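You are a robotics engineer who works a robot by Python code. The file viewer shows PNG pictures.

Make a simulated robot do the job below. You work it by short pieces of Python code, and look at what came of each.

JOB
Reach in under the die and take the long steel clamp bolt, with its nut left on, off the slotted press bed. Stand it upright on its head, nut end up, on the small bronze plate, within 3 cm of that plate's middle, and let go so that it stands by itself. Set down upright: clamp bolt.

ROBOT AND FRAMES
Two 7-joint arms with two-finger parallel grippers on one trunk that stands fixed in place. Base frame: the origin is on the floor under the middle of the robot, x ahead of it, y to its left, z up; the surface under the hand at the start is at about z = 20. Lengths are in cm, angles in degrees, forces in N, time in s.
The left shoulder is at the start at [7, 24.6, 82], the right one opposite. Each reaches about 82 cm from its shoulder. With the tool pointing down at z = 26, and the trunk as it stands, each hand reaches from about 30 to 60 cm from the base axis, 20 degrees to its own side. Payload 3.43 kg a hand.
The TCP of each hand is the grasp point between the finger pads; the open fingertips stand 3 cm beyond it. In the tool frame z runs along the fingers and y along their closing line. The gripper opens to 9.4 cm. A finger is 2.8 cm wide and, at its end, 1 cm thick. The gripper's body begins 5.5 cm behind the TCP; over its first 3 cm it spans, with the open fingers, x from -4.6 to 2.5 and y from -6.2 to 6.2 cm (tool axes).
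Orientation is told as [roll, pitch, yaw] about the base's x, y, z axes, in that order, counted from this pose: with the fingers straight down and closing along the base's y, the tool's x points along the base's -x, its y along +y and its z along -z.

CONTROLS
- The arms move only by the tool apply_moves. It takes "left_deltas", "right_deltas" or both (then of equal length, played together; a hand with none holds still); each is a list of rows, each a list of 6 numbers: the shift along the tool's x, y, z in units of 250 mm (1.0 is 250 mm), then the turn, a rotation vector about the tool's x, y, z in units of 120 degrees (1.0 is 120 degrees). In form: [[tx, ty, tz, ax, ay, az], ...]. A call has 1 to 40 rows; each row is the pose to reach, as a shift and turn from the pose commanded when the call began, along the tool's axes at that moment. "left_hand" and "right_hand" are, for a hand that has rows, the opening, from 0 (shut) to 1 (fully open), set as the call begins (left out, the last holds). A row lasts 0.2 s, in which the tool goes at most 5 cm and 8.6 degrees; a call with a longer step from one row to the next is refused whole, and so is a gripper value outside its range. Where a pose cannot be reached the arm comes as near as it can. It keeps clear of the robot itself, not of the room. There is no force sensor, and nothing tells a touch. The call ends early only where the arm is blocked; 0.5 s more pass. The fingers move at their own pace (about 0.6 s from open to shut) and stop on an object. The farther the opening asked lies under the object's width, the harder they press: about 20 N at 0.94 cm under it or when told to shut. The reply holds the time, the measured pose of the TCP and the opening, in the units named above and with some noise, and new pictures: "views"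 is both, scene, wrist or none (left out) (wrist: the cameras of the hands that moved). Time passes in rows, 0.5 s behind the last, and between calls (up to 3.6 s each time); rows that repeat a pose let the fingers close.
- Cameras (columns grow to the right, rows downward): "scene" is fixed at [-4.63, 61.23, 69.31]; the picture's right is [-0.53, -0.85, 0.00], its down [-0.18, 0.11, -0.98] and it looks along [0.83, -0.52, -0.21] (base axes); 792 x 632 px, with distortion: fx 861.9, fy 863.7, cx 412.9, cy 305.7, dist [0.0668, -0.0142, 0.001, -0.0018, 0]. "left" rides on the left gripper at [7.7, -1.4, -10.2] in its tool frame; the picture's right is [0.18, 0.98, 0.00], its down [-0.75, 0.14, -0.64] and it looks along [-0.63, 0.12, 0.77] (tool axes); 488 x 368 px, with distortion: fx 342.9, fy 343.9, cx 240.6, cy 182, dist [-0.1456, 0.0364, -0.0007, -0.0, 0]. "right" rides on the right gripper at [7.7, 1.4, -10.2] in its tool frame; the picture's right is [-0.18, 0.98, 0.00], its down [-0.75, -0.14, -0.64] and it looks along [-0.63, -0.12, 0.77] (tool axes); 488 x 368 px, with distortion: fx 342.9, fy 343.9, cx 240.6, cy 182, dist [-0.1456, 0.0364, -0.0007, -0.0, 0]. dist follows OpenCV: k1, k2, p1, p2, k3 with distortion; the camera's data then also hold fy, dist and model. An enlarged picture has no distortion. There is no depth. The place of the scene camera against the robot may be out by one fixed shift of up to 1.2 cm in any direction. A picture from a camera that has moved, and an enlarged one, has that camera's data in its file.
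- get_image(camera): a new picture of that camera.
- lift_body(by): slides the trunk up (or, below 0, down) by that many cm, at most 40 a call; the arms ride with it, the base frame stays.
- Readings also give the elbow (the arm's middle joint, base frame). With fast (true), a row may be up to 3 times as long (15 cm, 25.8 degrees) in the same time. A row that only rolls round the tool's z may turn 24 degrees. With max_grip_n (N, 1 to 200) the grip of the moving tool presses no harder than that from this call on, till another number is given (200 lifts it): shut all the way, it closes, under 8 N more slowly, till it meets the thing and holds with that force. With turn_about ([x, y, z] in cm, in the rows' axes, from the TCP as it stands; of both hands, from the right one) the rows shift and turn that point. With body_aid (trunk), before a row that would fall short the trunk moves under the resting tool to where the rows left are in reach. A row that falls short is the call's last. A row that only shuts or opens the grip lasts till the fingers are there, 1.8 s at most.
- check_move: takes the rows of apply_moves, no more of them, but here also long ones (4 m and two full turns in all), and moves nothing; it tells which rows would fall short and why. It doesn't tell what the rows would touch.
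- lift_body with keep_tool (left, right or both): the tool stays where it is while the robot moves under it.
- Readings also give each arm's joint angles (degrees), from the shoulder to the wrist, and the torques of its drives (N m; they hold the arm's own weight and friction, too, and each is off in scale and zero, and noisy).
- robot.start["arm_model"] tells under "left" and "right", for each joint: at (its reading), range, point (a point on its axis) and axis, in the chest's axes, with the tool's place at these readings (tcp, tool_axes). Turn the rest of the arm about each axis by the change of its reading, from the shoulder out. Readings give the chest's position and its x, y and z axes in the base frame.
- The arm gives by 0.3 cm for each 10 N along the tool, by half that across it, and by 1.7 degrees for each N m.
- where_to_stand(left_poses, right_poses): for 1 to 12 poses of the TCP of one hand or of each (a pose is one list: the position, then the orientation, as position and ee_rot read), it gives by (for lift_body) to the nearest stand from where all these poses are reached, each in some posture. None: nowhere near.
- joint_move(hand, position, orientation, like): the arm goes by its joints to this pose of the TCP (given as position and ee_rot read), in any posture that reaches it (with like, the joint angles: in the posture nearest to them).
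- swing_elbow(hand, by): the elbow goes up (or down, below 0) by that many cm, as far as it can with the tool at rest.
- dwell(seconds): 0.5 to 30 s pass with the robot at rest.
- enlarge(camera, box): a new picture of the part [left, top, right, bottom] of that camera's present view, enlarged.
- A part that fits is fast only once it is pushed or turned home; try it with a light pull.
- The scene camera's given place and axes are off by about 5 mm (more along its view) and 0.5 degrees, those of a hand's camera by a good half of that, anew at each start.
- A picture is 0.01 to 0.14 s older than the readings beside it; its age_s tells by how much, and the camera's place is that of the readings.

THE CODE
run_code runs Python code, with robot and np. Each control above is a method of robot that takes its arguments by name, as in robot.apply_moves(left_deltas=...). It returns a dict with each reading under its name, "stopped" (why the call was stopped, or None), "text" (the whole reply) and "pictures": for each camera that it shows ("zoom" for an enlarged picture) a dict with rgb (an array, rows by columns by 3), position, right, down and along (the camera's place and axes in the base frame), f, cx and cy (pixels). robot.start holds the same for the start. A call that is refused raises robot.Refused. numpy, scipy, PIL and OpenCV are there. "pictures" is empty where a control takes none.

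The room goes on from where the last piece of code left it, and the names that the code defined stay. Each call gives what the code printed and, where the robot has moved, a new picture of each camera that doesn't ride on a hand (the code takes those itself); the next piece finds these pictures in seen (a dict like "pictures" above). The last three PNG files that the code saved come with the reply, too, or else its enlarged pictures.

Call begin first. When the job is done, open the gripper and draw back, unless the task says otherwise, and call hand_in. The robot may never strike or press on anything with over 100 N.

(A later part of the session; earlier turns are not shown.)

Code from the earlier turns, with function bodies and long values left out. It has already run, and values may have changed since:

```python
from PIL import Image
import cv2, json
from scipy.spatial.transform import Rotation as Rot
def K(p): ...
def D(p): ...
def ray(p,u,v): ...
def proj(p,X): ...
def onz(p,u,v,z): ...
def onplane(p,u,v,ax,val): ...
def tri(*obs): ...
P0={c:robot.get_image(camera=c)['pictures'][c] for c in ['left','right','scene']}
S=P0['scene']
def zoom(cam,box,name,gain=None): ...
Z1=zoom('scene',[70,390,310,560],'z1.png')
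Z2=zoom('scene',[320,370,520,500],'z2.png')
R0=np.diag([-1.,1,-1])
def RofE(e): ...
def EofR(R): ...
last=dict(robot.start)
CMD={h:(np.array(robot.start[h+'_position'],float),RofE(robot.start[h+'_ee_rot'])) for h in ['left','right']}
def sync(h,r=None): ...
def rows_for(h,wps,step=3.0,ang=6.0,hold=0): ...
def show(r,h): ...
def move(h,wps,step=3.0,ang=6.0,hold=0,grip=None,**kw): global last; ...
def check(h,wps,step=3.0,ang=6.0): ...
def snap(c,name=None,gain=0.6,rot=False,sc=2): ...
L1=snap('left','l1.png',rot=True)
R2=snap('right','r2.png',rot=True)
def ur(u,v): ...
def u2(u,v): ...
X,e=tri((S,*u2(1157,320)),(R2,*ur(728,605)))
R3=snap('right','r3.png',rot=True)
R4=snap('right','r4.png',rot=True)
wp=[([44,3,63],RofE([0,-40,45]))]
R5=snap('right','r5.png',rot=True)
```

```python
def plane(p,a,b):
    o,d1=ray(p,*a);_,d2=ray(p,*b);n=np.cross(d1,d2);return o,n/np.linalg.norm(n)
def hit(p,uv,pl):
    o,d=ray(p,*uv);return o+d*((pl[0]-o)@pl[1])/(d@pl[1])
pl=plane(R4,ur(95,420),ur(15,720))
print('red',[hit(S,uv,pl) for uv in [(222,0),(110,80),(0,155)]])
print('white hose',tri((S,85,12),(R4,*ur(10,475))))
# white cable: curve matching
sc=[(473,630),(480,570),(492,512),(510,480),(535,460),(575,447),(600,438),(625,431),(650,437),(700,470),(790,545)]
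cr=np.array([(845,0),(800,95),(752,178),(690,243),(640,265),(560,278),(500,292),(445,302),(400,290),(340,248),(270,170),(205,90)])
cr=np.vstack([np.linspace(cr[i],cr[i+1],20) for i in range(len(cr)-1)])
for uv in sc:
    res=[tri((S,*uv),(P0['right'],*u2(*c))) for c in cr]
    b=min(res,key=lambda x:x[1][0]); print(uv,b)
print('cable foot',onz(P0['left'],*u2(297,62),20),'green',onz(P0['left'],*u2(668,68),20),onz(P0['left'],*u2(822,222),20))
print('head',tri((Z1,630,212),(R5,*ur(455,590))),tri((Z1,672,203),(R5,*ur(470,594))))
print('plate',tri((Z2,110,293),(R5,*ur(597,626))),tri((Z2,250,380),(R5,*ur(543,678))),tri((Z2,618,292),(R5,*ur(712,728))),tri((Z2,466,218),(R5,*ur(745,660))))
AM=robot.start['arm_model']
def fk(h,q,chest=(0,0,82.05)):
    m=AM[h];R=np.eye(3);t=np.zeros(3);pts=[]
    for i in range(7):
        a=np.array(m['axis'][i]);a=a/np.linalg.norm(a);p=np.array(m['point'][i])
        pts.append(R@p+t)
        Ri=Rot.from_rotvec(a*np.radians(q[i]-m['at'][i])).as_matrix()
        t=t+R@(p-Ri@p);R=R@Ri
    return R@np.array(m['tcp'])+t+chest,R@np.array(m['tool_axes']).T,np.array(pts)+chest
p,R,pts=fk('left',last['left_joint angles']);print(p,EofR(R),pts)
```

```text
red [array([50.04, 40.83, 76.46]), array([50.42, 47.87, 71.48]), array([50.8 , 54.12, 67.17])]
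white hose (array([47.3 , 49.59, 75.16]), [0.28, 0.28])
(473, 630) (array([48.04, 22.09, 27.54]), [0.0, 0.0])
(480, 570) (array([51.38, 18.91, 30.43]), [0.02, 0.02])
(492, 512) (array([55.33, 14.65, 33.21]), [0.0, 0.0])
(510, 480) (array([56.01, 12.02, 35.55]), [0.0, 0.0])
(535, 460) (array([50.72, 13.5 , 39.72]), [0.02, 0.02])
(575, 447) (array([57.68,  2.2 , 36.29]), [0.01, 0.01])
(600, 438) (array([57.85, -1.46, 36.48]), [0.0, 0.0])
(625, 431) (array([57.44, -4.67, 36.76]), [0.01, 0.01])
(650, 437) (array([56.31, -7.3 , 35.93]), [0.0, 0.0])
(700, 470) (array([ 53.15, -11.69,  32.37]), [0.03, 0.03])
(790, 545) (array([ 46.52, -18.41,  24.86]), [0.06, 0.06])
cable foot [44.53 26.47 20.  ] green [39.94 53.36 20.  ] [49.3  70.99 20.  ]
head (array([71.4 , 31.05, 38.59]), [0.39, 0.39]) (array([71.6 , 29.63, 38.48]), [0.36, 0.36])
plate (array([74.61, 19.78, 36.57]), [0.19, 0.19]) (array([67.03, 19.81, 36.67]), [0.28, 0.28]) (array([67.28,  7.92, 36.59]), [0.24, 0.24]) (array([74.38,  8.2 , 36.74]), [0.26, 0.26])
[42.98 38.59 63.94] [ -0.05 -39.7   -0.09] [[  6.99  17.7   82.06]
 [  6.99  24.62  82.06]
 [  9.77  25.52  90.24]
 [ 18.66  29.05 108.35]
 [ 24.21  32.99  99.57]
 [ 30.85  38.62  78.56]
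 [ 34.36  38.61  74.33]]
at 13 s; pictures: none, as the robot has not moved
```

```python
def Rx(a): return Rot.from_euler('x',a,degrees=True).as_matrix()
def Ry(a): return Rot.from_euler('y',a,degrees=True).as_matrix()
def Rz(a): return Rot.from_euler('z',a,degrees=True).as_matrix()
def Rgrasp(phi,yaw=0): return Rz(yaw)@Ry(-phi)@Rz(-90)@R0
def Rplace(psi): 
    z=np.array([np.cos(np.radians(psi)),np.sin(np.radians(psi)),0]);x=np.array([0,0,1.]);return np.array([x,np.cross(z,x),z]).T
G=np.array([71.3,37.8,36.6])
for phi in (5,10,15,20,25):
    R=Rgrasp(phi,4); p=G-2.0*R[:,2]
    Rp=Rplace(-20); pp=np.array([70.8,13.9,44.6])-2*Rp[:,2]
    r=robot.where_to_stand(left_poses=[list(p)+list(EofR(R)),list(pp)+list(EofR(Rp))])
    print(phi,p,EofR(R),r['text'])
for q4 in (2,10,20,30,40):
    _,_,pts=fk('left',[90,0,0,q4,0,0,0]);print(q4,np.linalg.norm(pts[5]-pts[1]))
```

```text
solution.py:74: UserWarning: Gimbal lock detected. Setting third angle to zero since it is not possible to uniquely determine all angles.
5 [71.13 37.79 38.59] [  5.   0. -86.] by: None
10 [70.95 37.78 38.57] [ 10.  -0. -86.] by: None
15 [70.78 37.76 38.53] [ 15.   0. -86.] by: None
20 [70.62 37.75 38.48] [ 20.   0. -86.] by: -20.0
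25 [70.46 37.74 38.41] [ 25.   0. -86.] by: -20.0
2 62.485200223009535
10 62.67218400098846
20 62.47876481657815
30 61.812302126636226
40 60.67794888987532
at 13 s; pictures: scene
```

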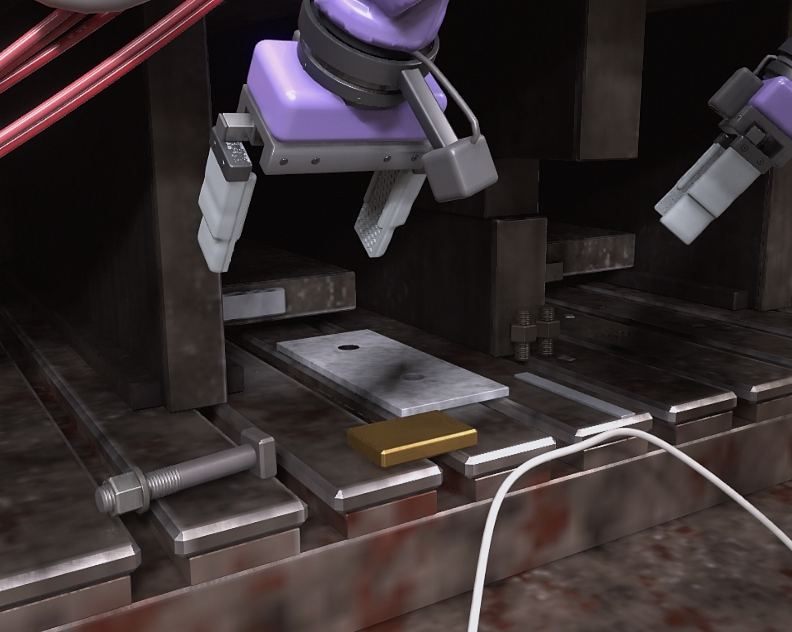

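```python
r=robot.lift_body(by=-10); last=r; show(r,'left'); show(r,'right')
r=robot.lift_body(by=-14,keep_tool='both'); last=r; show(r,'left'); show(r,'right')
sync('left');sync('right')
L2=snap('left','l2.png',rot=True)
R6=snap('right','r6.png',rot=True)
```

```text
t 15.1 stopped None {'position': [43.04, 38.76, 54.04], 'ee_rot': [-0.1, -39.8, 0.0], 'opening': 9.39, 'joint angles': [161.6, 6.1, -29.7, 138.6, 129.0, -30.0, -137.9], 'joint torques': [8.15, -3.87, -0.14, -4.64, 0.35, -0.36, -0.03], 'elbow': [18.56, 29.28, 98.38]} chest [0.15, 0.03, 72.01]
t 15.1 stopped None {'position': [44.15, 2.83, 52.94], 'ee_rot': [0.4, -40.2, 44.8], 'opening': 9.42, 'joint angles': [139.7, 7.7, 40.1, 124.7, 38.4, 21.6, -78.4], 'joint torques': [10.25, 1.81, 7.06, -4.55, -0.43, 0.1, -0.04], 'elbow': [27.56, -26.35, 92.24]} chest [0.15, 0.03, 72.01]
t 17.1 stopped None {'position': [43.05, 38.77, 54.06], 'ee_rot': [-0.1, -39.8, 0.0], 'opening': 9.39, 'joint angles': [169.5, -13.6, -35.3, 137.9, 98.7, -40.2, -93.3], 'joint torques': [7.22, -2.36, -2.65, -6.57, 0.59, -0.06, -0.01], 'elbow': [14.23, 19.55, 90.79]} chest [0.09, -0.09, 63.15]
t 17.1 stopped None {'position': [44.12, 2.87, 52.93], 'ee_rot': [0.4, -40.2, 44.8], 'opening': 9.42, 'joint angles': [166.5, -4.6, 33.9, 124.8, 66.0, -5.6, -73.8], 'joint torques': [7.82, 3.95, 3.61, -6.86, 0.01, 0.14, -0.1], 'elbow': [16.02, -20.39, 90.77]} chest [0.09, -0.09, 63.15]
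at 17 s; pictures: scene, l2.png, r6.png
```

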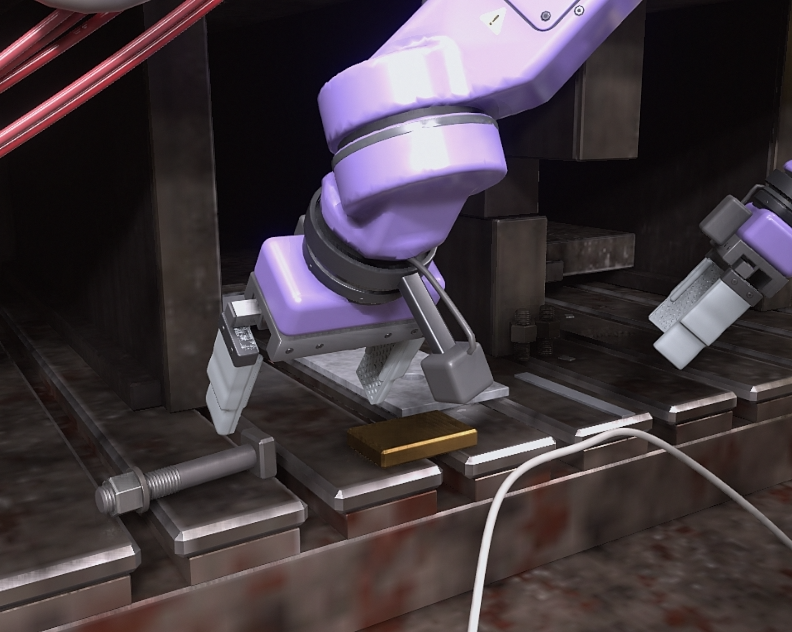

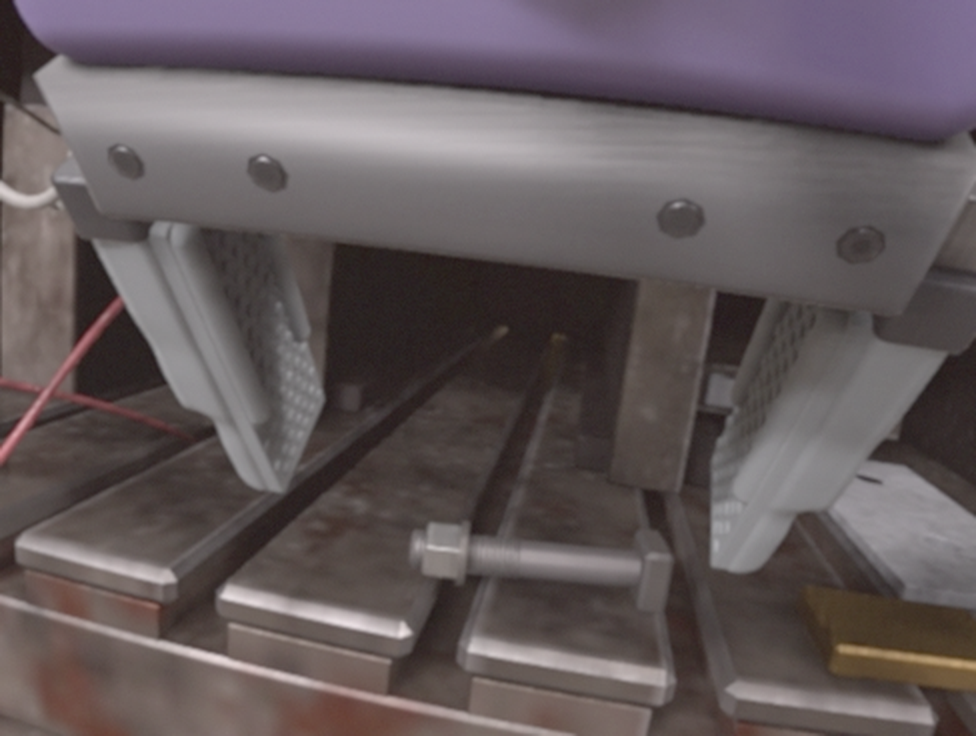

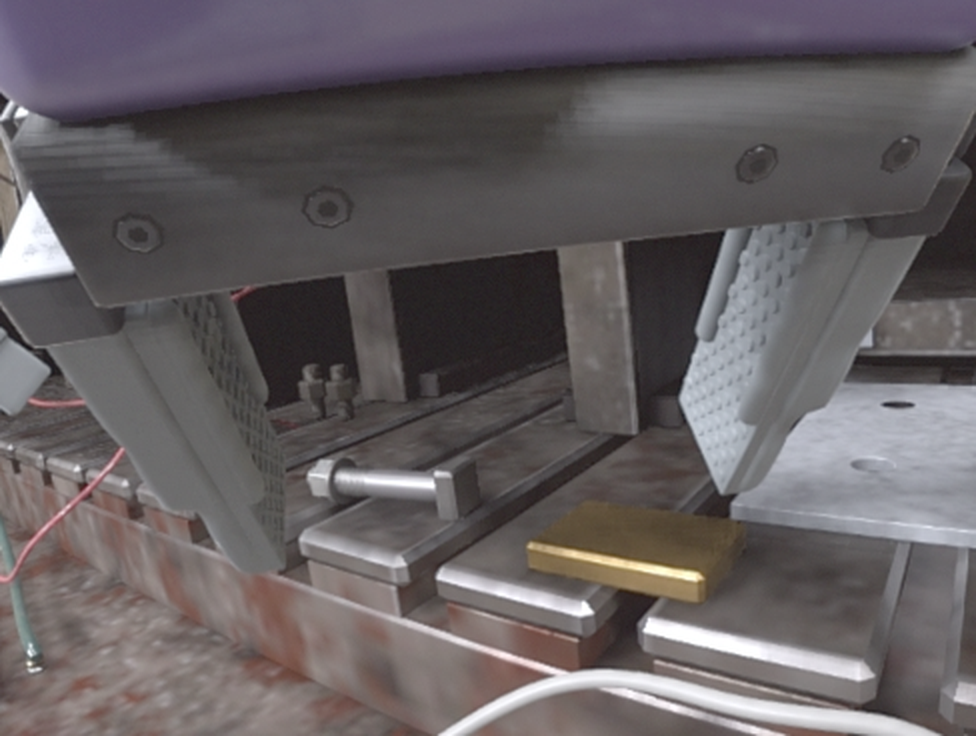

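```python
from scipy.optimize import least_squares
import warnings; warnings.filterwarnings('ignore')
def ik(h,p,R,q0,chest,w=0.002):
    lo,hi=np.array(AM[h]['range']).T
    q0=np.clip(q0,lo+1e-3,hi-1e-3)
    def f(q):
        pp,RR,_=fk(h,q,chest)
        return np.r_[pp-p,np.degrees(Rot.from_matrix(RR@R.T).as_rotvec())*0.3,w*(q-q0)]
    s=least_squares(f,q0,bounds=(lo,hi));return s.x,np.linalg.norm(s.fun[:6])
def sim(h,wps,q,chest,start=None):
    pa,Ra=start or CMD[h]; q=np.array(q,float)
    for pb,Rb in wps:
        pb=np.array(pb,float);rv=Rot.from_matrix(Ra.T@Rb).as_rotvec();n=8;mx=0
        for i in range(1,n+1):
            q,e=ik(h,pa+(pb-pa)*i/n,Ra@Rot.from_rotvec(rv*i/n).as_matrix(),q,chest);mx=max(mx,e)
        pts=fk(h,q,chest)[2]
        print(q.round(0),'err',round(mx,2),'elbow',pts[3].round(0),'wrist',pts[5].round(0)); pa,Ra=pb,Rb
    return q
Rg=Rgrasp(18,4)
pg=G-2*Rg[:,2]
path=[([60,37.8,48],Rgrasp(25,4)),(pg-5*Rg[:,2],Rg),(pg,Rg),(pg+[-3,0,10],Rg),([66,25,52],Rx(45)@Rgrasp(45,0)),([68,16,50],Rplace(10)),([68.8,14,44.6],Rplace(0))]
sim('left',path,last['left_joint angles'],np.array([0,0,60.]))
check('left',path,step=100,ang=200)
```

```text
[ 138.  -14.  -34.   94.   72.  -49. -128.] err 0.0 elbow [28. 19. 80.] wrist [52. 37. 65.]
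[ 116.   -6.  -38.   57.   66.  -64. -102.] err 0.0 elbow [34. 23. 70.] wrist [63. 37. 61.]
[ 107.   -4.  -38.   49.   66.  -62. -101.] err 0.0 elbow [35. 25. 66.] wrist [65. 37. 57.]
[ 123.   -8.  -39.   62.   65.  -68. -101.] err 0.0 elbow [33. 22. 74.] wrist [62. 37. 67.]
[145. -23.  -4.  95. -67. -29. -20.] err 0.0 elbow [25. 13. 80.] wrist [53. 16. 61.]
[ 134.  -23.    3.   99. -128.  -66.   13.] err 0.0 elbow [28. 13. 76.] wrist [49. 13. 50.]
[ 124.  -21.    0.   95. -140.  -72.   21.] err 0.0 elbow [31. 14. 73.] wrist [50. 14. 45.]
left hand would fall short: row 5 (row 5: the arm would meet the robot's body; short by 9.3 cm and 40.0 degrees; another posture of the arm reaches the last pose; with body_aid the robot looks for a place from which the rows are in reach)
at 17 s; pictures: scene
```

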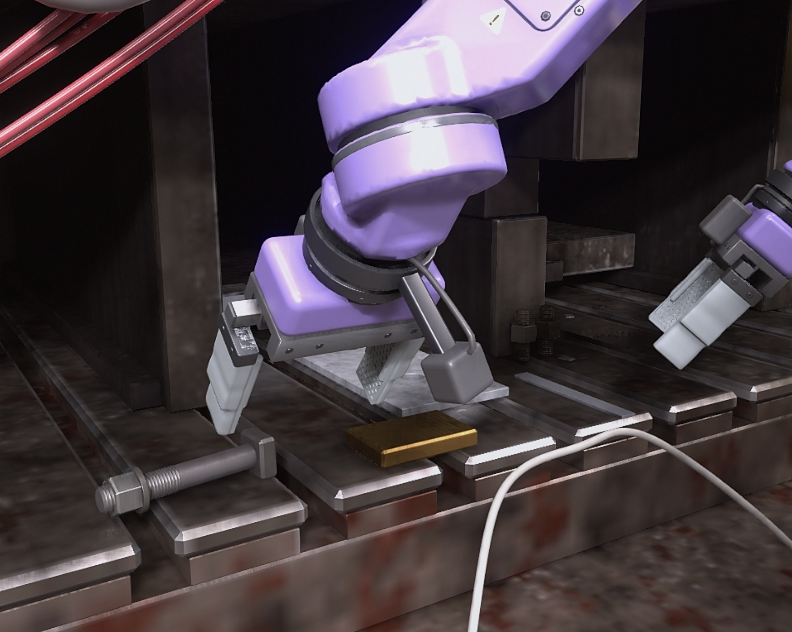

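```python
wp=[([52,-14,52],RofE([0,-38,57]))]
c=check('right',wp)
if 'every row' in c['text']:
    move('right',wp)
    R7=snap('right','r7.png',rot=True)
check('left',path,step=100,ang=200)
```

```text
every row is in reach
t 19.0 stopped None {'position': [51.91, -13.82, 52.12], 'ee_rot': [-0.1, -37.6, 57.0], 'opening': 9.42, 'joint angles': [158.1, 9.9, 6.9, 114.8, 51.0, -33.2, -83.1], 'joint torques': [11.76, -1.35, 4.46, -6.74, 0.12, 0.05, -0.03], 'elbow': [20.49, -29.58, 88.23]} chest [0.08, -0.09, 63.13]
left hand would fall short: row 5 (row 5: the arm would meet the robot's body; short by 9.3 cm and 40.0 degrees; another posture of the arm reaches the last pose; with body_aid the robot looks for a place from which the rows are in reach)
at 19 s; pictures: scene, r7.png
```

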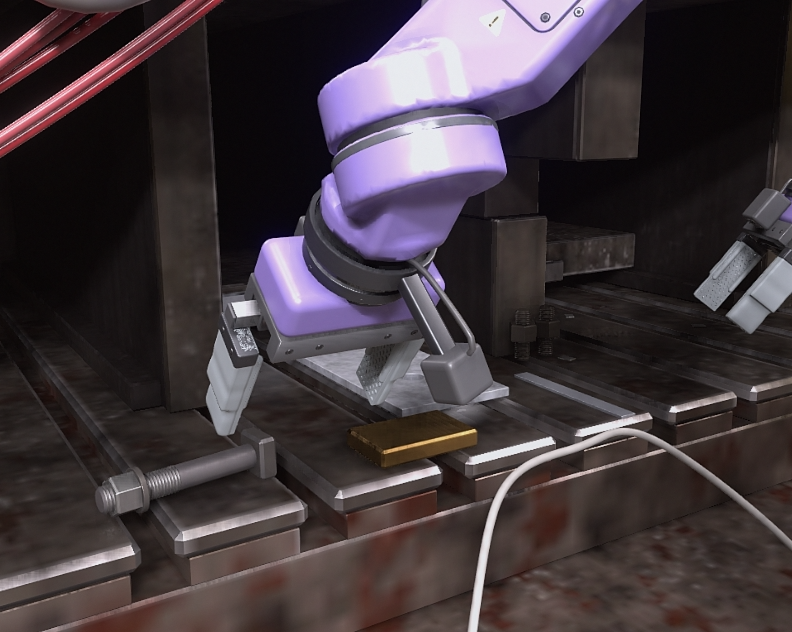

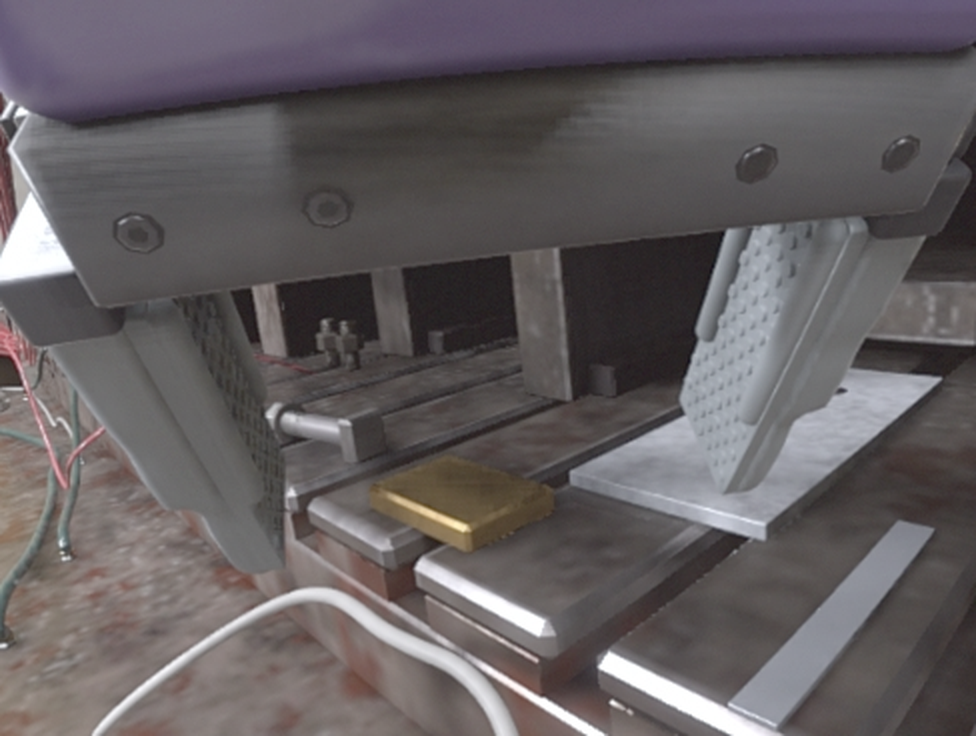

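```python
wp=[([58,37.8,48],Rgrasp(25,4))]
c=check('left',wp)
if 'every row' in c['text']:
    move('left',wp)
    L3=snap('left','l3.png')
```

```text
every row is in reach
t 22.6 stopped None {'position': [57.74, 37.65, 47.92], 'ee_rot': [25.3, 0.0, -85.9], 'opening': 9.39, 'joint angles': [140.1, -11.5, -29.7, 100.2, 71.3, -40.2, -135.3], 'joint torques': [14.75, -1.79, -4.57, -6.37, 0.3, 0.31, -0.03], 'elbow': [27.23, 20.05, 83.37]} chest [0.09, -0.09, 63.12]
at 23 s; pictures: scene, l3.png
```

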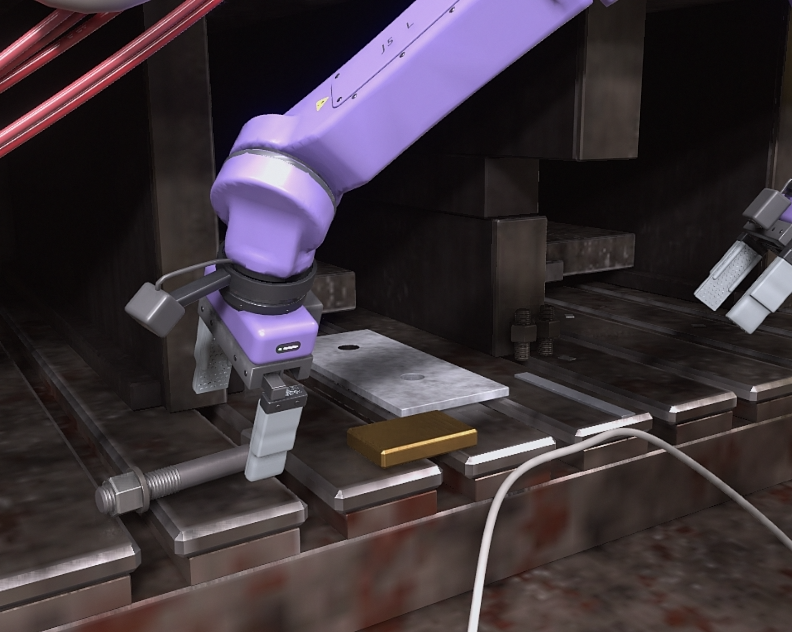

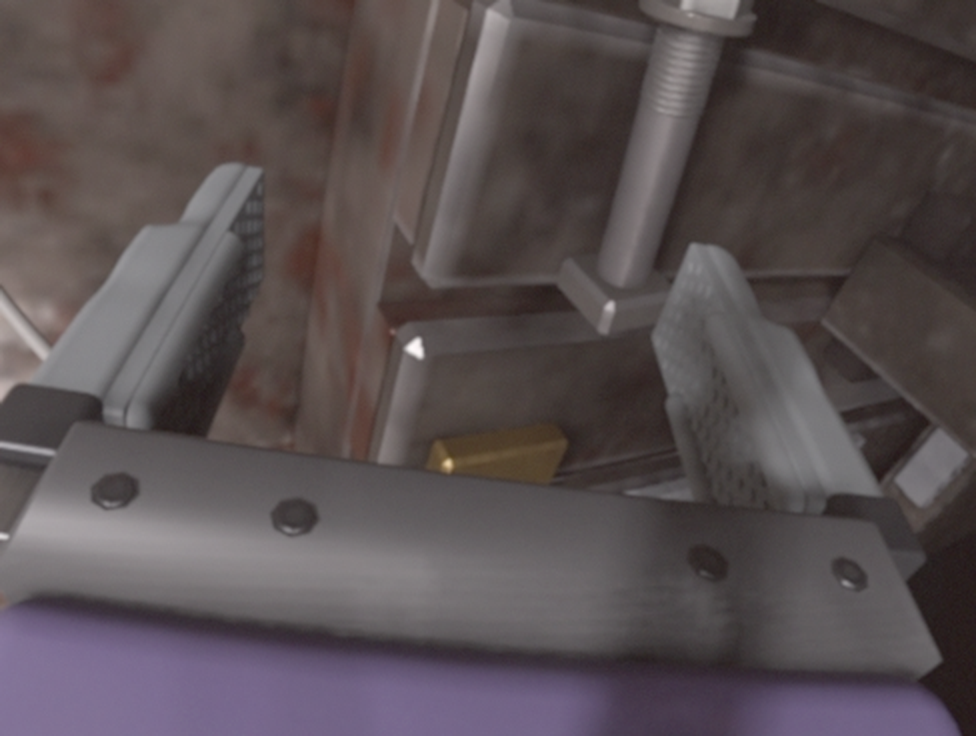

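```python
ch=np.array([0,0,63.1])
def ik_q2(h,p,R,q0,chest,q2):
    lo,hi=np.array(AM[h]['range']).T
    def f(q):
        pp,RR,_=fk(h,q,chest)
        return np.r_[pp-p,np.degrees(Rot.from_matrix(RR@R.T).as_rotvec())*0.3,0.3*(q[1]-q2),0.001*(q-q0)]
    s=least_squares(f,np.clip(q0,lo+.01,hi-.01),bounds=(lo,hi));return s.x,np.linalg.norm(s.fun[:6])
q=np.array(last['left_joint angles']);QS={}
for q2 in range(-10,50,5):
    q,e=ik_q2('left',*CMD['left'],q,ch,q2);QS[q2]=q;print(q2,q.round(0),round(e,2),fk('left',q,ch)[2][3])
path=[(pg-5*Rg[:,2],Rg),(pg,Rg),(pg+[-3,0,10],Rg),([66,28,52],Rx(30)@Rgrasp(50,0)),([68,17,50],Rplace(-10)),([68.8,14,44.6],Rplace(-10))]
for k in (20,35):
    print(k);sim('left',path,QS[k],np.array([0,0,60.]))
```

```text
-10 [ 141.  -10.  -29.  100.   68.  -39. -134.] 0.0 [27.18 20.99 83.75]
-5 [ 143.   -5.  -24.  100.   57.  -35. -129.] 0.0 [26.46 23.31 84.7 ]
0 [ 145.   -0.  -20.  100.   45.  -31. -123.] 0.0 [25.74 25.65 85.34]
5 [ 147.    5.  -17.  100.   31.  -28. -115.] 0.0 [25.03 27.99 85.69]
10 [ 148.   10.  -13.  100.   17.  -27. -104.] 0.0 [24.35 30.31 85.76]
15 [149.  15. -10. 100.   2. -26. -93.] 0.0 [23.69 32.59 85.57]
20 [150.  20.  -6. 100. -13. -28. -81.] 0.0 [23.06 34.82 85.12]
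25 [150.  25.  -3. 100. -25. -30. -71.] 0.0 [22.46 36.98 84.44]
30 [151.  30.   1. 100. -35. -33. -63.] 0.0 [21.89 39.06 83.51]
35 [150.  35.   5. 100. -44. -37. -56.] 0.0 [21.37 41.03 82.37]
40 [150.  40.   9. 100. -50. -41. -51.] 0.0 [20.89 42.89 81.  ]
45 [148.  45.  13. 100. -56. -46. -46.] 0.0 [20.46 44.61 79.41]
20
[123.  18.   6.  57.  -0. -56. -77.] err 0.0 elbow [32. 33. 72.] wrist [63. 37. 61.]
[113.  18.   8.  49.   0. -55. -79.] err 0.0 elbow [34. 33. 68.] wrist [65. 37. 57.]
[131.  18.   5.  62.   0. -60. -75.] err 0.0 elbow [30. 34. 76.] wrist [62. 37. 67.]
[148.  -9.  -2. 100. -97. -19.   2.] err 0.01 elbow [25. 20. 83.] wrist [51. 22. 63.]
[ 133.   -8.    2.  103. -164.  -71.   26.] err 0.0 elbow [30. 21. 77.] wrist [49. 20. 50.]
[ 123.  -10.    4.   96. -159.  -74.   23.] err 0.0 elbow [32. 19. 73.] wrist [50. 17. 45.]
35
[120.  28.  24.  57. -23. -61. -66.] err 0.0 elbow [31. 37. 71.] wrist [63. 37. 61.]
[111.  26.  26.  49. -22. -58. -69.] err 0.0 elbow [33. 36. 67.] wrist [65. 37. 57.]
[128.  29.  22.  62. -22. -65. -63.] err 0.0 elbow [29. 38. 74.] wrist [62. 37. 67.]
[148. -10.  -2. 100. -97. -18.   3.] err 0.01 elbow [25. 20. 83.] wrist [51. 22. 63.]
[ 133.   -8.    2.  103. -164.  -71.   26.] err 0.0 elbow [30. 21. 77.] wrist [49. 20. 50.]
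[ 123.  -10.    4.   96. -159.  -74.   23.] err 0.0 elbow [32. 19. 73.] wrist [50. 17. 45.]
at 23 s; pictures: none, as the robot has not moved
```

```python
qa=np.array(last['left_joint angles'])
for s in np.linspace(0,1,6): 
    p,R,pts=fk('left',qa+(QS[25]-qa)*s,ch);print(p,EofR(R),pts[5])
r=robot.swing_elbow(hand='left',by=3); last=r; show(r,'left'); print(r['text'][:300])
```

```text
[57.99 37.69 47.93] [ 25.32  -0.01 -85.97] [49.87 37.12 65.1 ]
[56.06 38.01 46.19] [ 19.3   -0.77 -84.56] [49.78 37.66 64.12]
[55.06 38.15 45.34] [ 16.16  -0.61 -84.21] [49.77 37.8  63.58]
[55.1  38.15 45.32] [ 16.13  -0.11 -84.61] [49.84 37.69 63.57]
[56.14 38.03 46.17] [ 19.16   0.23 -85.33] [49.93 37.45 64.11]
[58.  37.8 48. ] [ 25.  -0. -86.] [49.98 37.24 65.22]
t 23.8 stopped None {'position': [57.73, 37.65, 47.9], 'ee_rot': [25.4, 0.0, -85.8], 'opening': 9.39, 'joint angles': [144.4, -3.0, -22.4, 100.3, 52.7, -32.4, -127.5], 'joint torques': [14.88, -1.93, -2.33, -6.8, 0.12, 0.34, 0.04], 'elbow': [26.28, 24.38, 85.05]} chest [0.01, -0.04, 63.03]
t: 23.8
left_position: [57.73, 37.65, 47.9]
left_ee_rot: [25.4, 0.0, -85.8]
left_opening: 9.39
left_joint angles: [144.4, -3.0, -22.4, 100.3, 52.7, -32.4, -127.5]
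left_joint torques: [14.88, -1.93, -2.33, -6.8, 0.12, 0.34, 0.04]
left_elbow: [26.28, 24.38, 85.05]
right_position: [51.92, -13.82, 52.13
at 24 s; pictures: scene
```

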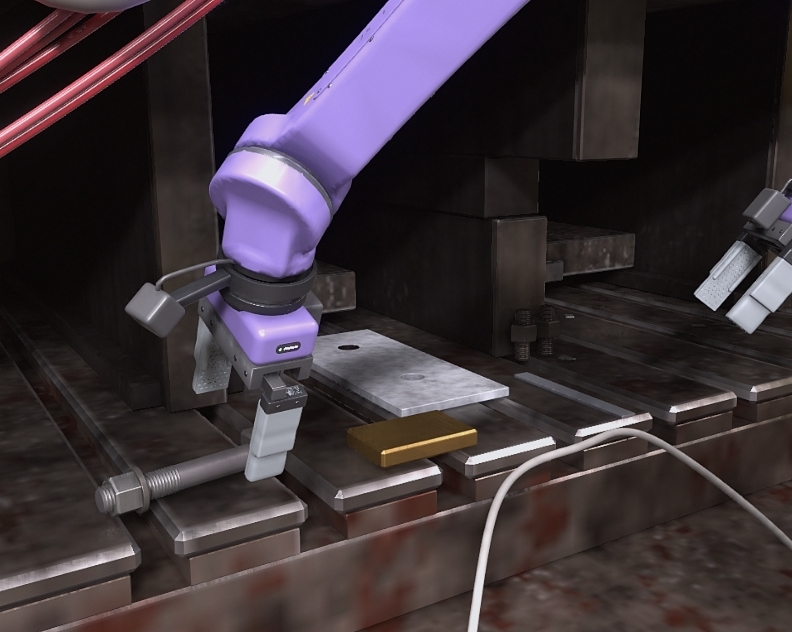

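```python
r=robot.joint_move(hand='left',position=[58,37.8,48],orientation=[25,0,-86],like=[float(x) for x in QS[25]]); last=r; show(r,'left')
r=robot.lift_body(by=-4); last=r; show(r,'left');show(r,'right')
sync('left');sync('right')
L4=snap('left','l4.png')
```

```text
t 25.8 stopped None {'position': [57.98, 37.74, 47.9], 'ee_rot': [25.0, 0.2, -85.9], 'opening': 9.39, 'joint angles': [150.4, 24.1, -3.3, 100.0, -23.5, -29.2, -72.6], 'joint torques': [14.08, -5.66, 3.56, -6.38, -0.11, 0.34, 0.05], 'elbow': [22.89, 36.48, 84.63]} chest [-0.05, -0.01, 63.09]
t 27.1 stopped None {'position': [57.99, 37.8, 44.12], 'ee_rot': [25.1, 0.3, -86.0], 'opening': 9.39, 'joint angles': [150.5, 25.1, -2.6, 100.0, -25.8, -29.7, -70.7], 'joint torques': [13.02, -5.11, 3.99, -6.44, -0.07, 0.36, 0.0], 'elbow': [22.19, 37.2, 80.55]} chest [0.07, -0.02, 59.23]
t 27.1 stopped None {'position': [52.01, -13.83, 48.11], 'ee_rot': [-0.1, -37.6, 57.0], 'opening': 9.42, 'joint angles': [158.2, 10.2, 7.1, 114.8, 50.1, -32.9, -82.4], 'joint torques': [10.92, -0.93, 4.94, -6.53, 0.18, 0.1, -0.13], 'elbow': [20.45, -29.34, 84.64]} chest [0.07, -0.02, 59.23]
at 27 s; pictures: scene, l4.png
```

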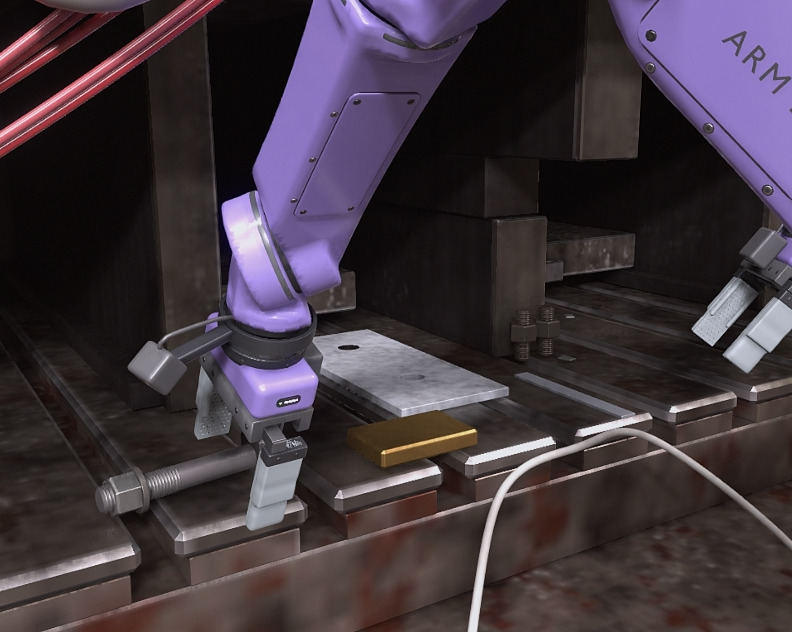

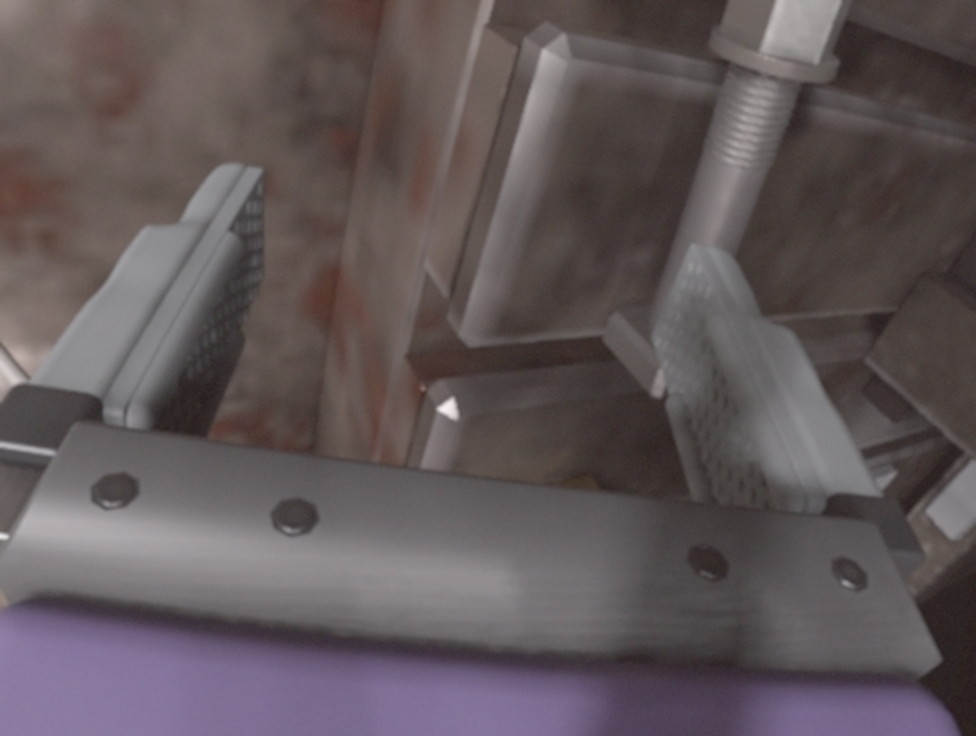

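```python
for psi in (10,0,-15):
    Rp=Rplace(psi); pp=np.array([70.8,13.9,44.6])-2*Rp[:,2]
    path=[([65,37.8,46],Rg),(pg,Rg),(pg+[-2,0,7],Rg),([67,28,48],Rx(45)@Rgrasp(35,0)),([67,19,49],Rplace(25)),(pp+[0,0,3],Rp),(pp,Rp)]
    print(psi);check('left',path,step=100,ang=200)
sim('left',path,last['left_joint angles'],np.array([0,0,59.2]))
move('left',[([60,40,47],Rgrasp(22,4)),([66,42,47],Rgrasp(20,4))])
L5=snap('left','l5.png')
```

```text
10
every row is in reach
0
every row is in reach
-15
every row is in reach
[135.  24.   8.  72. -13. -54. -70.] err 0.0 elbow [28. 36. 76.] wrist [59. 37. 64.]
[113.  21.  15.  49.  -9. -57. -74.] err 0.0 elbow [33. 34. 67.] wrist [65. 37. 57.]
[126.  22.  13.  58. -10. -60. -71.] err 0.0 elbow [31. 35. 73.] wrist [63. 37. 64.]
[136. -23. -10.  86. -43. -34. -40.] err 0.0 elbow [28. 14. 77.] wrist [56. 17. 59.]
[ 132.  -23.    5.   97. -107.  -70.    2.] err 0.0 elbow [29. 13. 75.] wrist [50. 11. 49.]
[ 129.  -19.   -6.   98. -164.  -72.   38.] err 0.0 elbow [30. 16. 74.] wrist [51. 19. 48.]
[ 124.  -18.   -6.   96. -162.  -75.   37.] err 0.0 elbow [32. 16. 72.] wrist [51. 19. 45.]
t 28.7 stopped None {'position': [65.86, 42.01, 46.83], 'ee_rot': [19.9, -0.3, -86.0], 'opening': 9.39, 'joint angles': [133.6, 28.6, 9.0, 66.8, -13.0, -56.3, -74.9], 'joint torques': [16.25, -5.69, 4.76, -7.54, -0.05, 0.32, -0.02], 'elbow': [27.86, 38.03, 74.68]} chest [0.07, -0.02, 59.23]
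at 29 s; pictures: scene, l5.png
```

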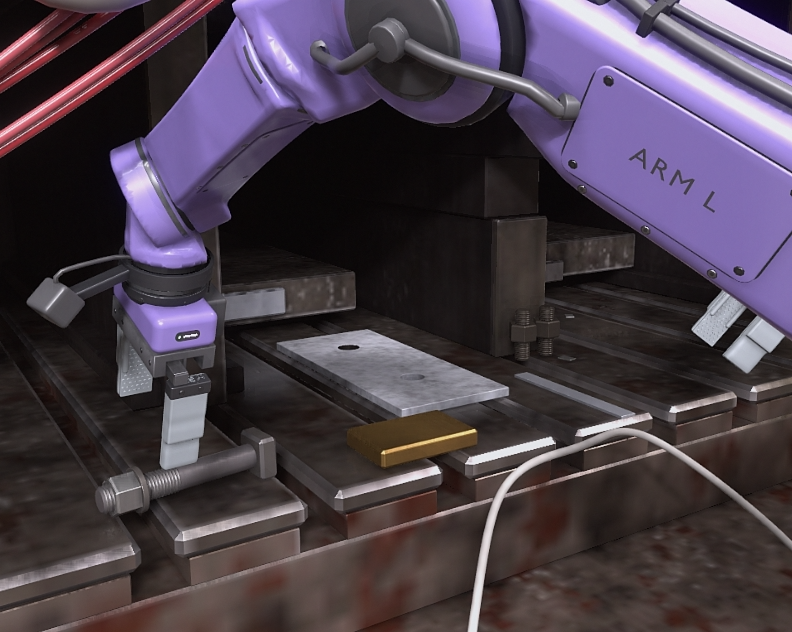

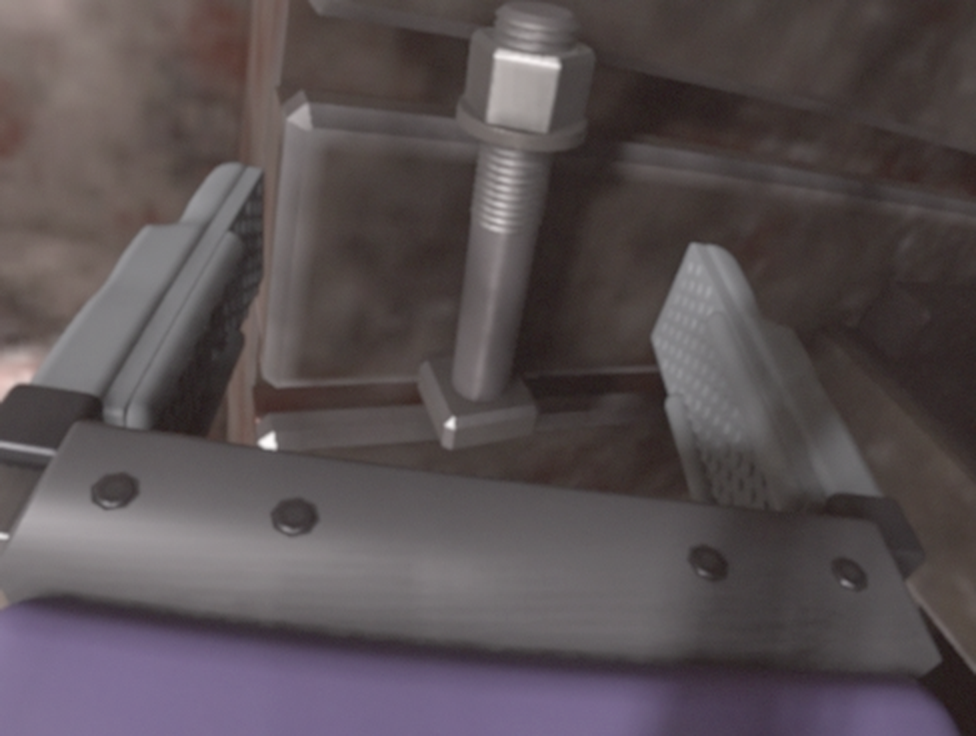

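```python
ZL5=zoom('left',[170,0,350,230],'zl5.png',gain=0.7)
print('headcorner',tri((L5,*u2(451,424)),(L3,*u2(609,305))),tri((L5,*u2(451,424)),(L3,*u2(609,305)),(L2,*ur(648,556))))
print('rib2',tri((L5,*u2(268,441)),(L3,*u2(415,347)),(L4,*u2(449,407)),(L2,*ur(730,690))),tri((L5,*u2(268,441)),(L3,*u2(415,347)),(L4,*u2(449,407)),(Z2,78,550)))
print('rib1',tri((L5,*u2(299,117)),(L3,*u2(503,8)),(L4,*u2(558,45))),tri((L5,*u2(299,117)),(L3,*u2(503,8)),(L4,*u2(558,45)),(Z1,360,518)))
pls={'L5':plane(L5,u2(511,185),u2(480,385)),'L3':plane(L3,u2(690,45),u2(622,275)),'L4':plane(L4,u2(762,85),u2(712,235)),'L2':plane(L2,ur(500,558),ur(640,568)),'S':plane(Z1,(362,322),(597,253))}
def axis_at(y,keys):
    A=np.array([[pls[k][1][0],pls[k][1][2]] for k in keys]);b=np.array([pls[k][1]@pls[k][0]-pls[k][1][1]*y for k in keys])
    s=np.linalg.lstsq(A,b,rcond=None)[0];return np.array([s[0],y,s[1]]),A@s-b
for keys in (['L5','L3','L4'],['L5','L3','L4','L2'],['L5','L3','L4','S']):
    print(keys,[axis_at(y,keys) for y in (32,37.8,42)])
```

```text
headcorner (array([70.44, 31.16, 38.77]), [0.03, 0.03]) (array([70.25, 31.39, 39.05]), [0.06, 0.11, 0.08])
rib2 (array([64.17, 26.42, 34.66]), [0.08, 0.1, 0.15, 0.07]) (array([64.32, 26.06, 34.28]), [0.02, 0.09, 0.08, 0.01])
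rib1 (array([64.38, 41.01, 34.37]), [0.04, 0.11, 0.13]) (array([64.43, 41.09, 34.26]), [0.17, 0.17, 0.1, 0.33])
['L5', 'L3', 'L4'] [(array([72.21, 32.  , 36.95]), array([-0.  ,  0.01, -0.01])), (array([71.46, 37.8 , 36.79]), array([-0.02,  0.08, -0.06])), (array([70.93, 42.  , 36.67]), array([-0.03,  0.13, -0.1 ]))]
['L5', 'L3', 'L4', 'L2'] [(array([71.94, 32.  , 37.32]), array([ 0.08, -0.05, -0.12,  0.1 ])), (array([71.24, 37.8 , 37.1 ]), array([ 0.05,  0.03, -0.15,  0.08])), (array([70.74, 42.  , 36.93]), array([ 0.02,  0.09, -0.18,  0.07]))]
['L5', 'L3', 'L4', 'S'] [(array([72.36, 32.  , 36.74]), array([-0.05,  0.05,  0.05, -0.05])), (array([71.58, 37.8 , 36.62]), array([-0.06,  0.11, -0.02, -0.04])), (array([71.02, 42.  , 36.54]), array([-0.06,  0.15, -0.07, -0.03]))]
at 29 s; pictures: zl5.png
```

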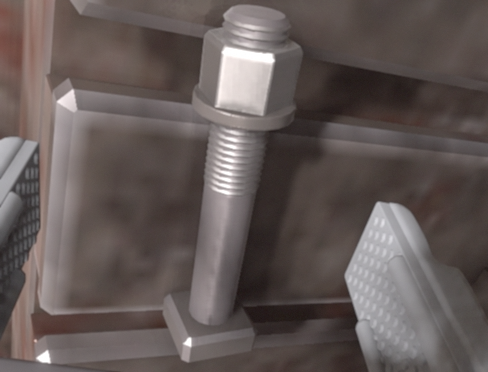

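```python
A0=np.array([71.45,37.8,36.75]); ad=np.array([-0.128,1,-0.02]);ad/=np.linalg.norm(ad)
def along(p,u,v):
    o,d=ray(p,u,v);M=np.array([ad,-d]).T;s=np.linalg.lstsq(M,o-A0,rcond=None)[0];return round(s[0],2),round(np.linalg.norm(A0+s[0]*ad-o-s[1]*d),2)
print('L5 tip centre',along(L5,*u2(538,14)),'shank/head',along(L5,*u2(481,380)))
print('L5 shank edges',along(L5,*u2(465,280)),along(L5,*u2(527,290)),'washer',along(L5,*u2(457,110)),along(L5,*u2(586,130)))
for n,uv in dict(tip=(412,543),nutend=(427,546),washer=(466,550),thread=(520,558),head1=(643,568),head2=(668,570)).items(): print('L2',n,along(L2,*ur(*uv)))
print('Z1 tip',along(Z1,100,395),'shank edges',along(Z1,480,245),along(Z1,490,330))
def toolpose(r,h): return np.array(r[h+'_position']),RofE(r[h+'_ee_rot'])
p,R=toolpose(last,'left')
for t in [(1.2,-4.7,3),(-1.2,-4.7,3),(1.2,4.7,3),(-1.2,4.7,3)]:
    print(t,(proj(L5,p+R@np.array(t))[0]+0.5)*2)
def ring(c,n,r,k=24):
    a=np.cross(n,[0,0,1.]) if abs(n[2])<0.9 else np.cross(n,[1.,0,0]);a/=np.linalg.norm(a);b=np.cross(n,a)
    return np.array([c+r*(np.cos(t)*a+np.sin(t)*b) for t in np.linspace(0,2*np.pi,k+1)])
def overlay(p,polys,name,sc=2,gain=0.7):
    im=cv2.resize((255*(p['rgb']/255.)**gain).astype(np.uint8),None,fx=sc,fy=sc,interpolation=cv2.INTER_CUBIC)
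    for P in polys:
        uv=(proj(p,P)+0.5)*sc-0.5
        cv2.polylines(im,[np.round(uv*16).astype(np.int32)],False,(0,255,0),1,cv2.LINE_AA,4)
    Image.fromarray(im).save(name)
def boltpolys(A0,ad,s0=-8.0):
    a=np.cross(ad,[0,0,1.]) if abs(ad[2])<0.9 else np.cross(ad,[1.,0,0]);a/=np.linalg.norm(a);b=np.cross(ad,a)
    P=[ring(A0+ad*(s0+s),ad,r) for s,r in [(1.5,1.2),(8,1.2),(12.9,2.2),(16.8,1.2)]]
    for s in (0,1.5): P.append(np.array([A0+ad*(s0+s)+2.1*(i*a+j*b) for i,j in [(1,1),(1,-1),(-1,-1),(-1,1),(1,1)]]))
    return P
overlay(L5,boltpolys(A0,ad),'o1.png');overlay(Z1,boltpolys(A0,ad),'o2.png',sc=1);overlay(L2,boltpolys(A0,ad),'o3.png')
```

```text
L5 tip centre (np.float64(7.99), np.float64(0.03)) shank/head (np.float64(-6.24), np.float64(0.06))
L5 shank edges (np.float64(-1.5), np.float64(1.12)) (np.float64(-1.49), np.float64(1.19)) washer (np.float64(4.81), np.float64(2.06)) (np.float64(4.84), np.float64(2.04))
L2 tip (np.float64(8.42), np.float64(0.64))
L2 nutend (np.float64(7.43), np.float64(0.55))
L2 washer (np.float64(4.9), np.float64(0.55))
L2 thread (np.float64(1.38), np.float64(0.38))
L2 head1 (np.float64(-6.67), np.float64(0.43))
L2 head2 (np.float64(-8.34), np.float64(0.42))
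Z1 tip (np.float64(8.7), np.float64(0.01)) shank edges (np.float64(-2.67), np.float64(1.07)) (np.float64(-2.31), np.float64(1.35))
(1.2, -4.7, 3) [265.56 168.99]
(-1.2, -4.7, 3) [266.07 268.13]
(1.2, 4.7, 3) [703.82 242.34]
(-1.2, 4.7, 3) [666.6 328.8]
at 29 s; pictures: o1.png, o2.png, o3.png
```

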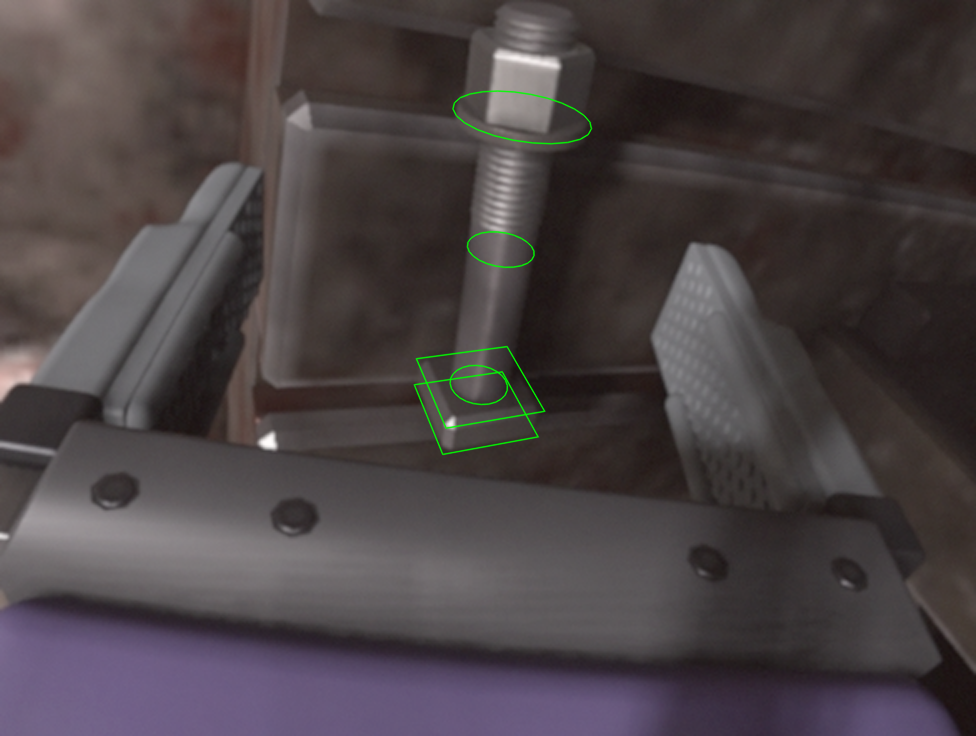

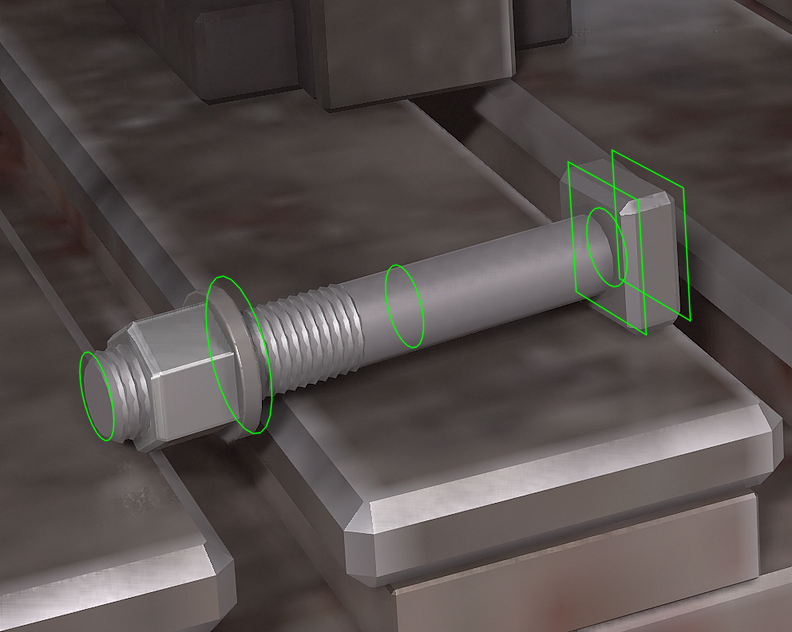

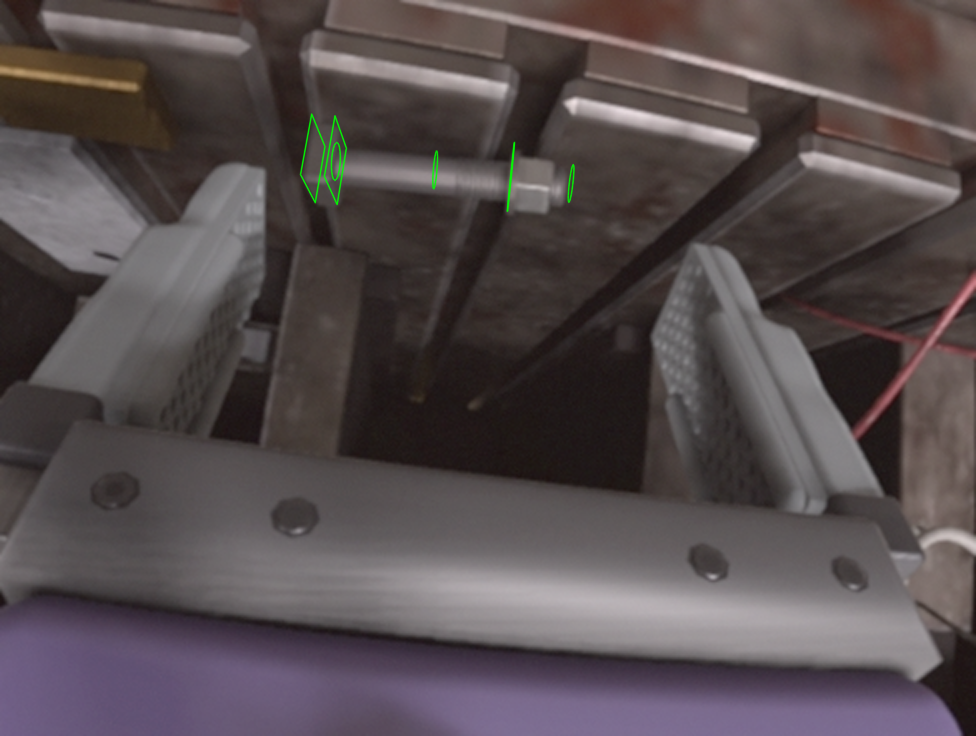

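```python
phi=16
z=Rgrasp(phi,7.3)[:,2]; z=z-ad*(z@ad); z/=np.linalg.norm(z)
Rg=np.array([ad,np.cross(z,ad),z]).T
pg=A0-2.0*z
print(pg,EofR(Rg))
c=check('left',[(pg-4*z,Rg),(pg+0.3*z,Rg)])
if 'every row' in c['text']:
    move('left',[(pg-4*z,Rg)],step=1.5,hold=2,grip=3.9/9.4)
    L6=snap('left','l6.png')
    overlay(L6,boltpolys(A0,ad,-7.9),'o1.png')
    Z3=zoom('scene',[70,340,310,540],'z3.png',gain=0.8)
```

```text
[70.9  37.77 38.67] [ 16.    -1.14 -82.71]
every row is in reach
t 30.2 stopped None {'position': [69.81, 37.77, 42.43], 'ee_rot': [15.9, -1.5, -82.8], 'opening': 3.91, 'joint angles': [118.6, 21.1, 14.0, 50.7, -6.3, -63.1, -69.0], 'joint torques': [18.46, -3.13, 3.48, -7.68, -0.02, 0.27, 0.05], 'elbow': [32.05, 34.44, 69.69]} chest [0.07, -0.02, 59.23]
at 30 s; pictures: scene, l6.png, o1.png, z3.png
```

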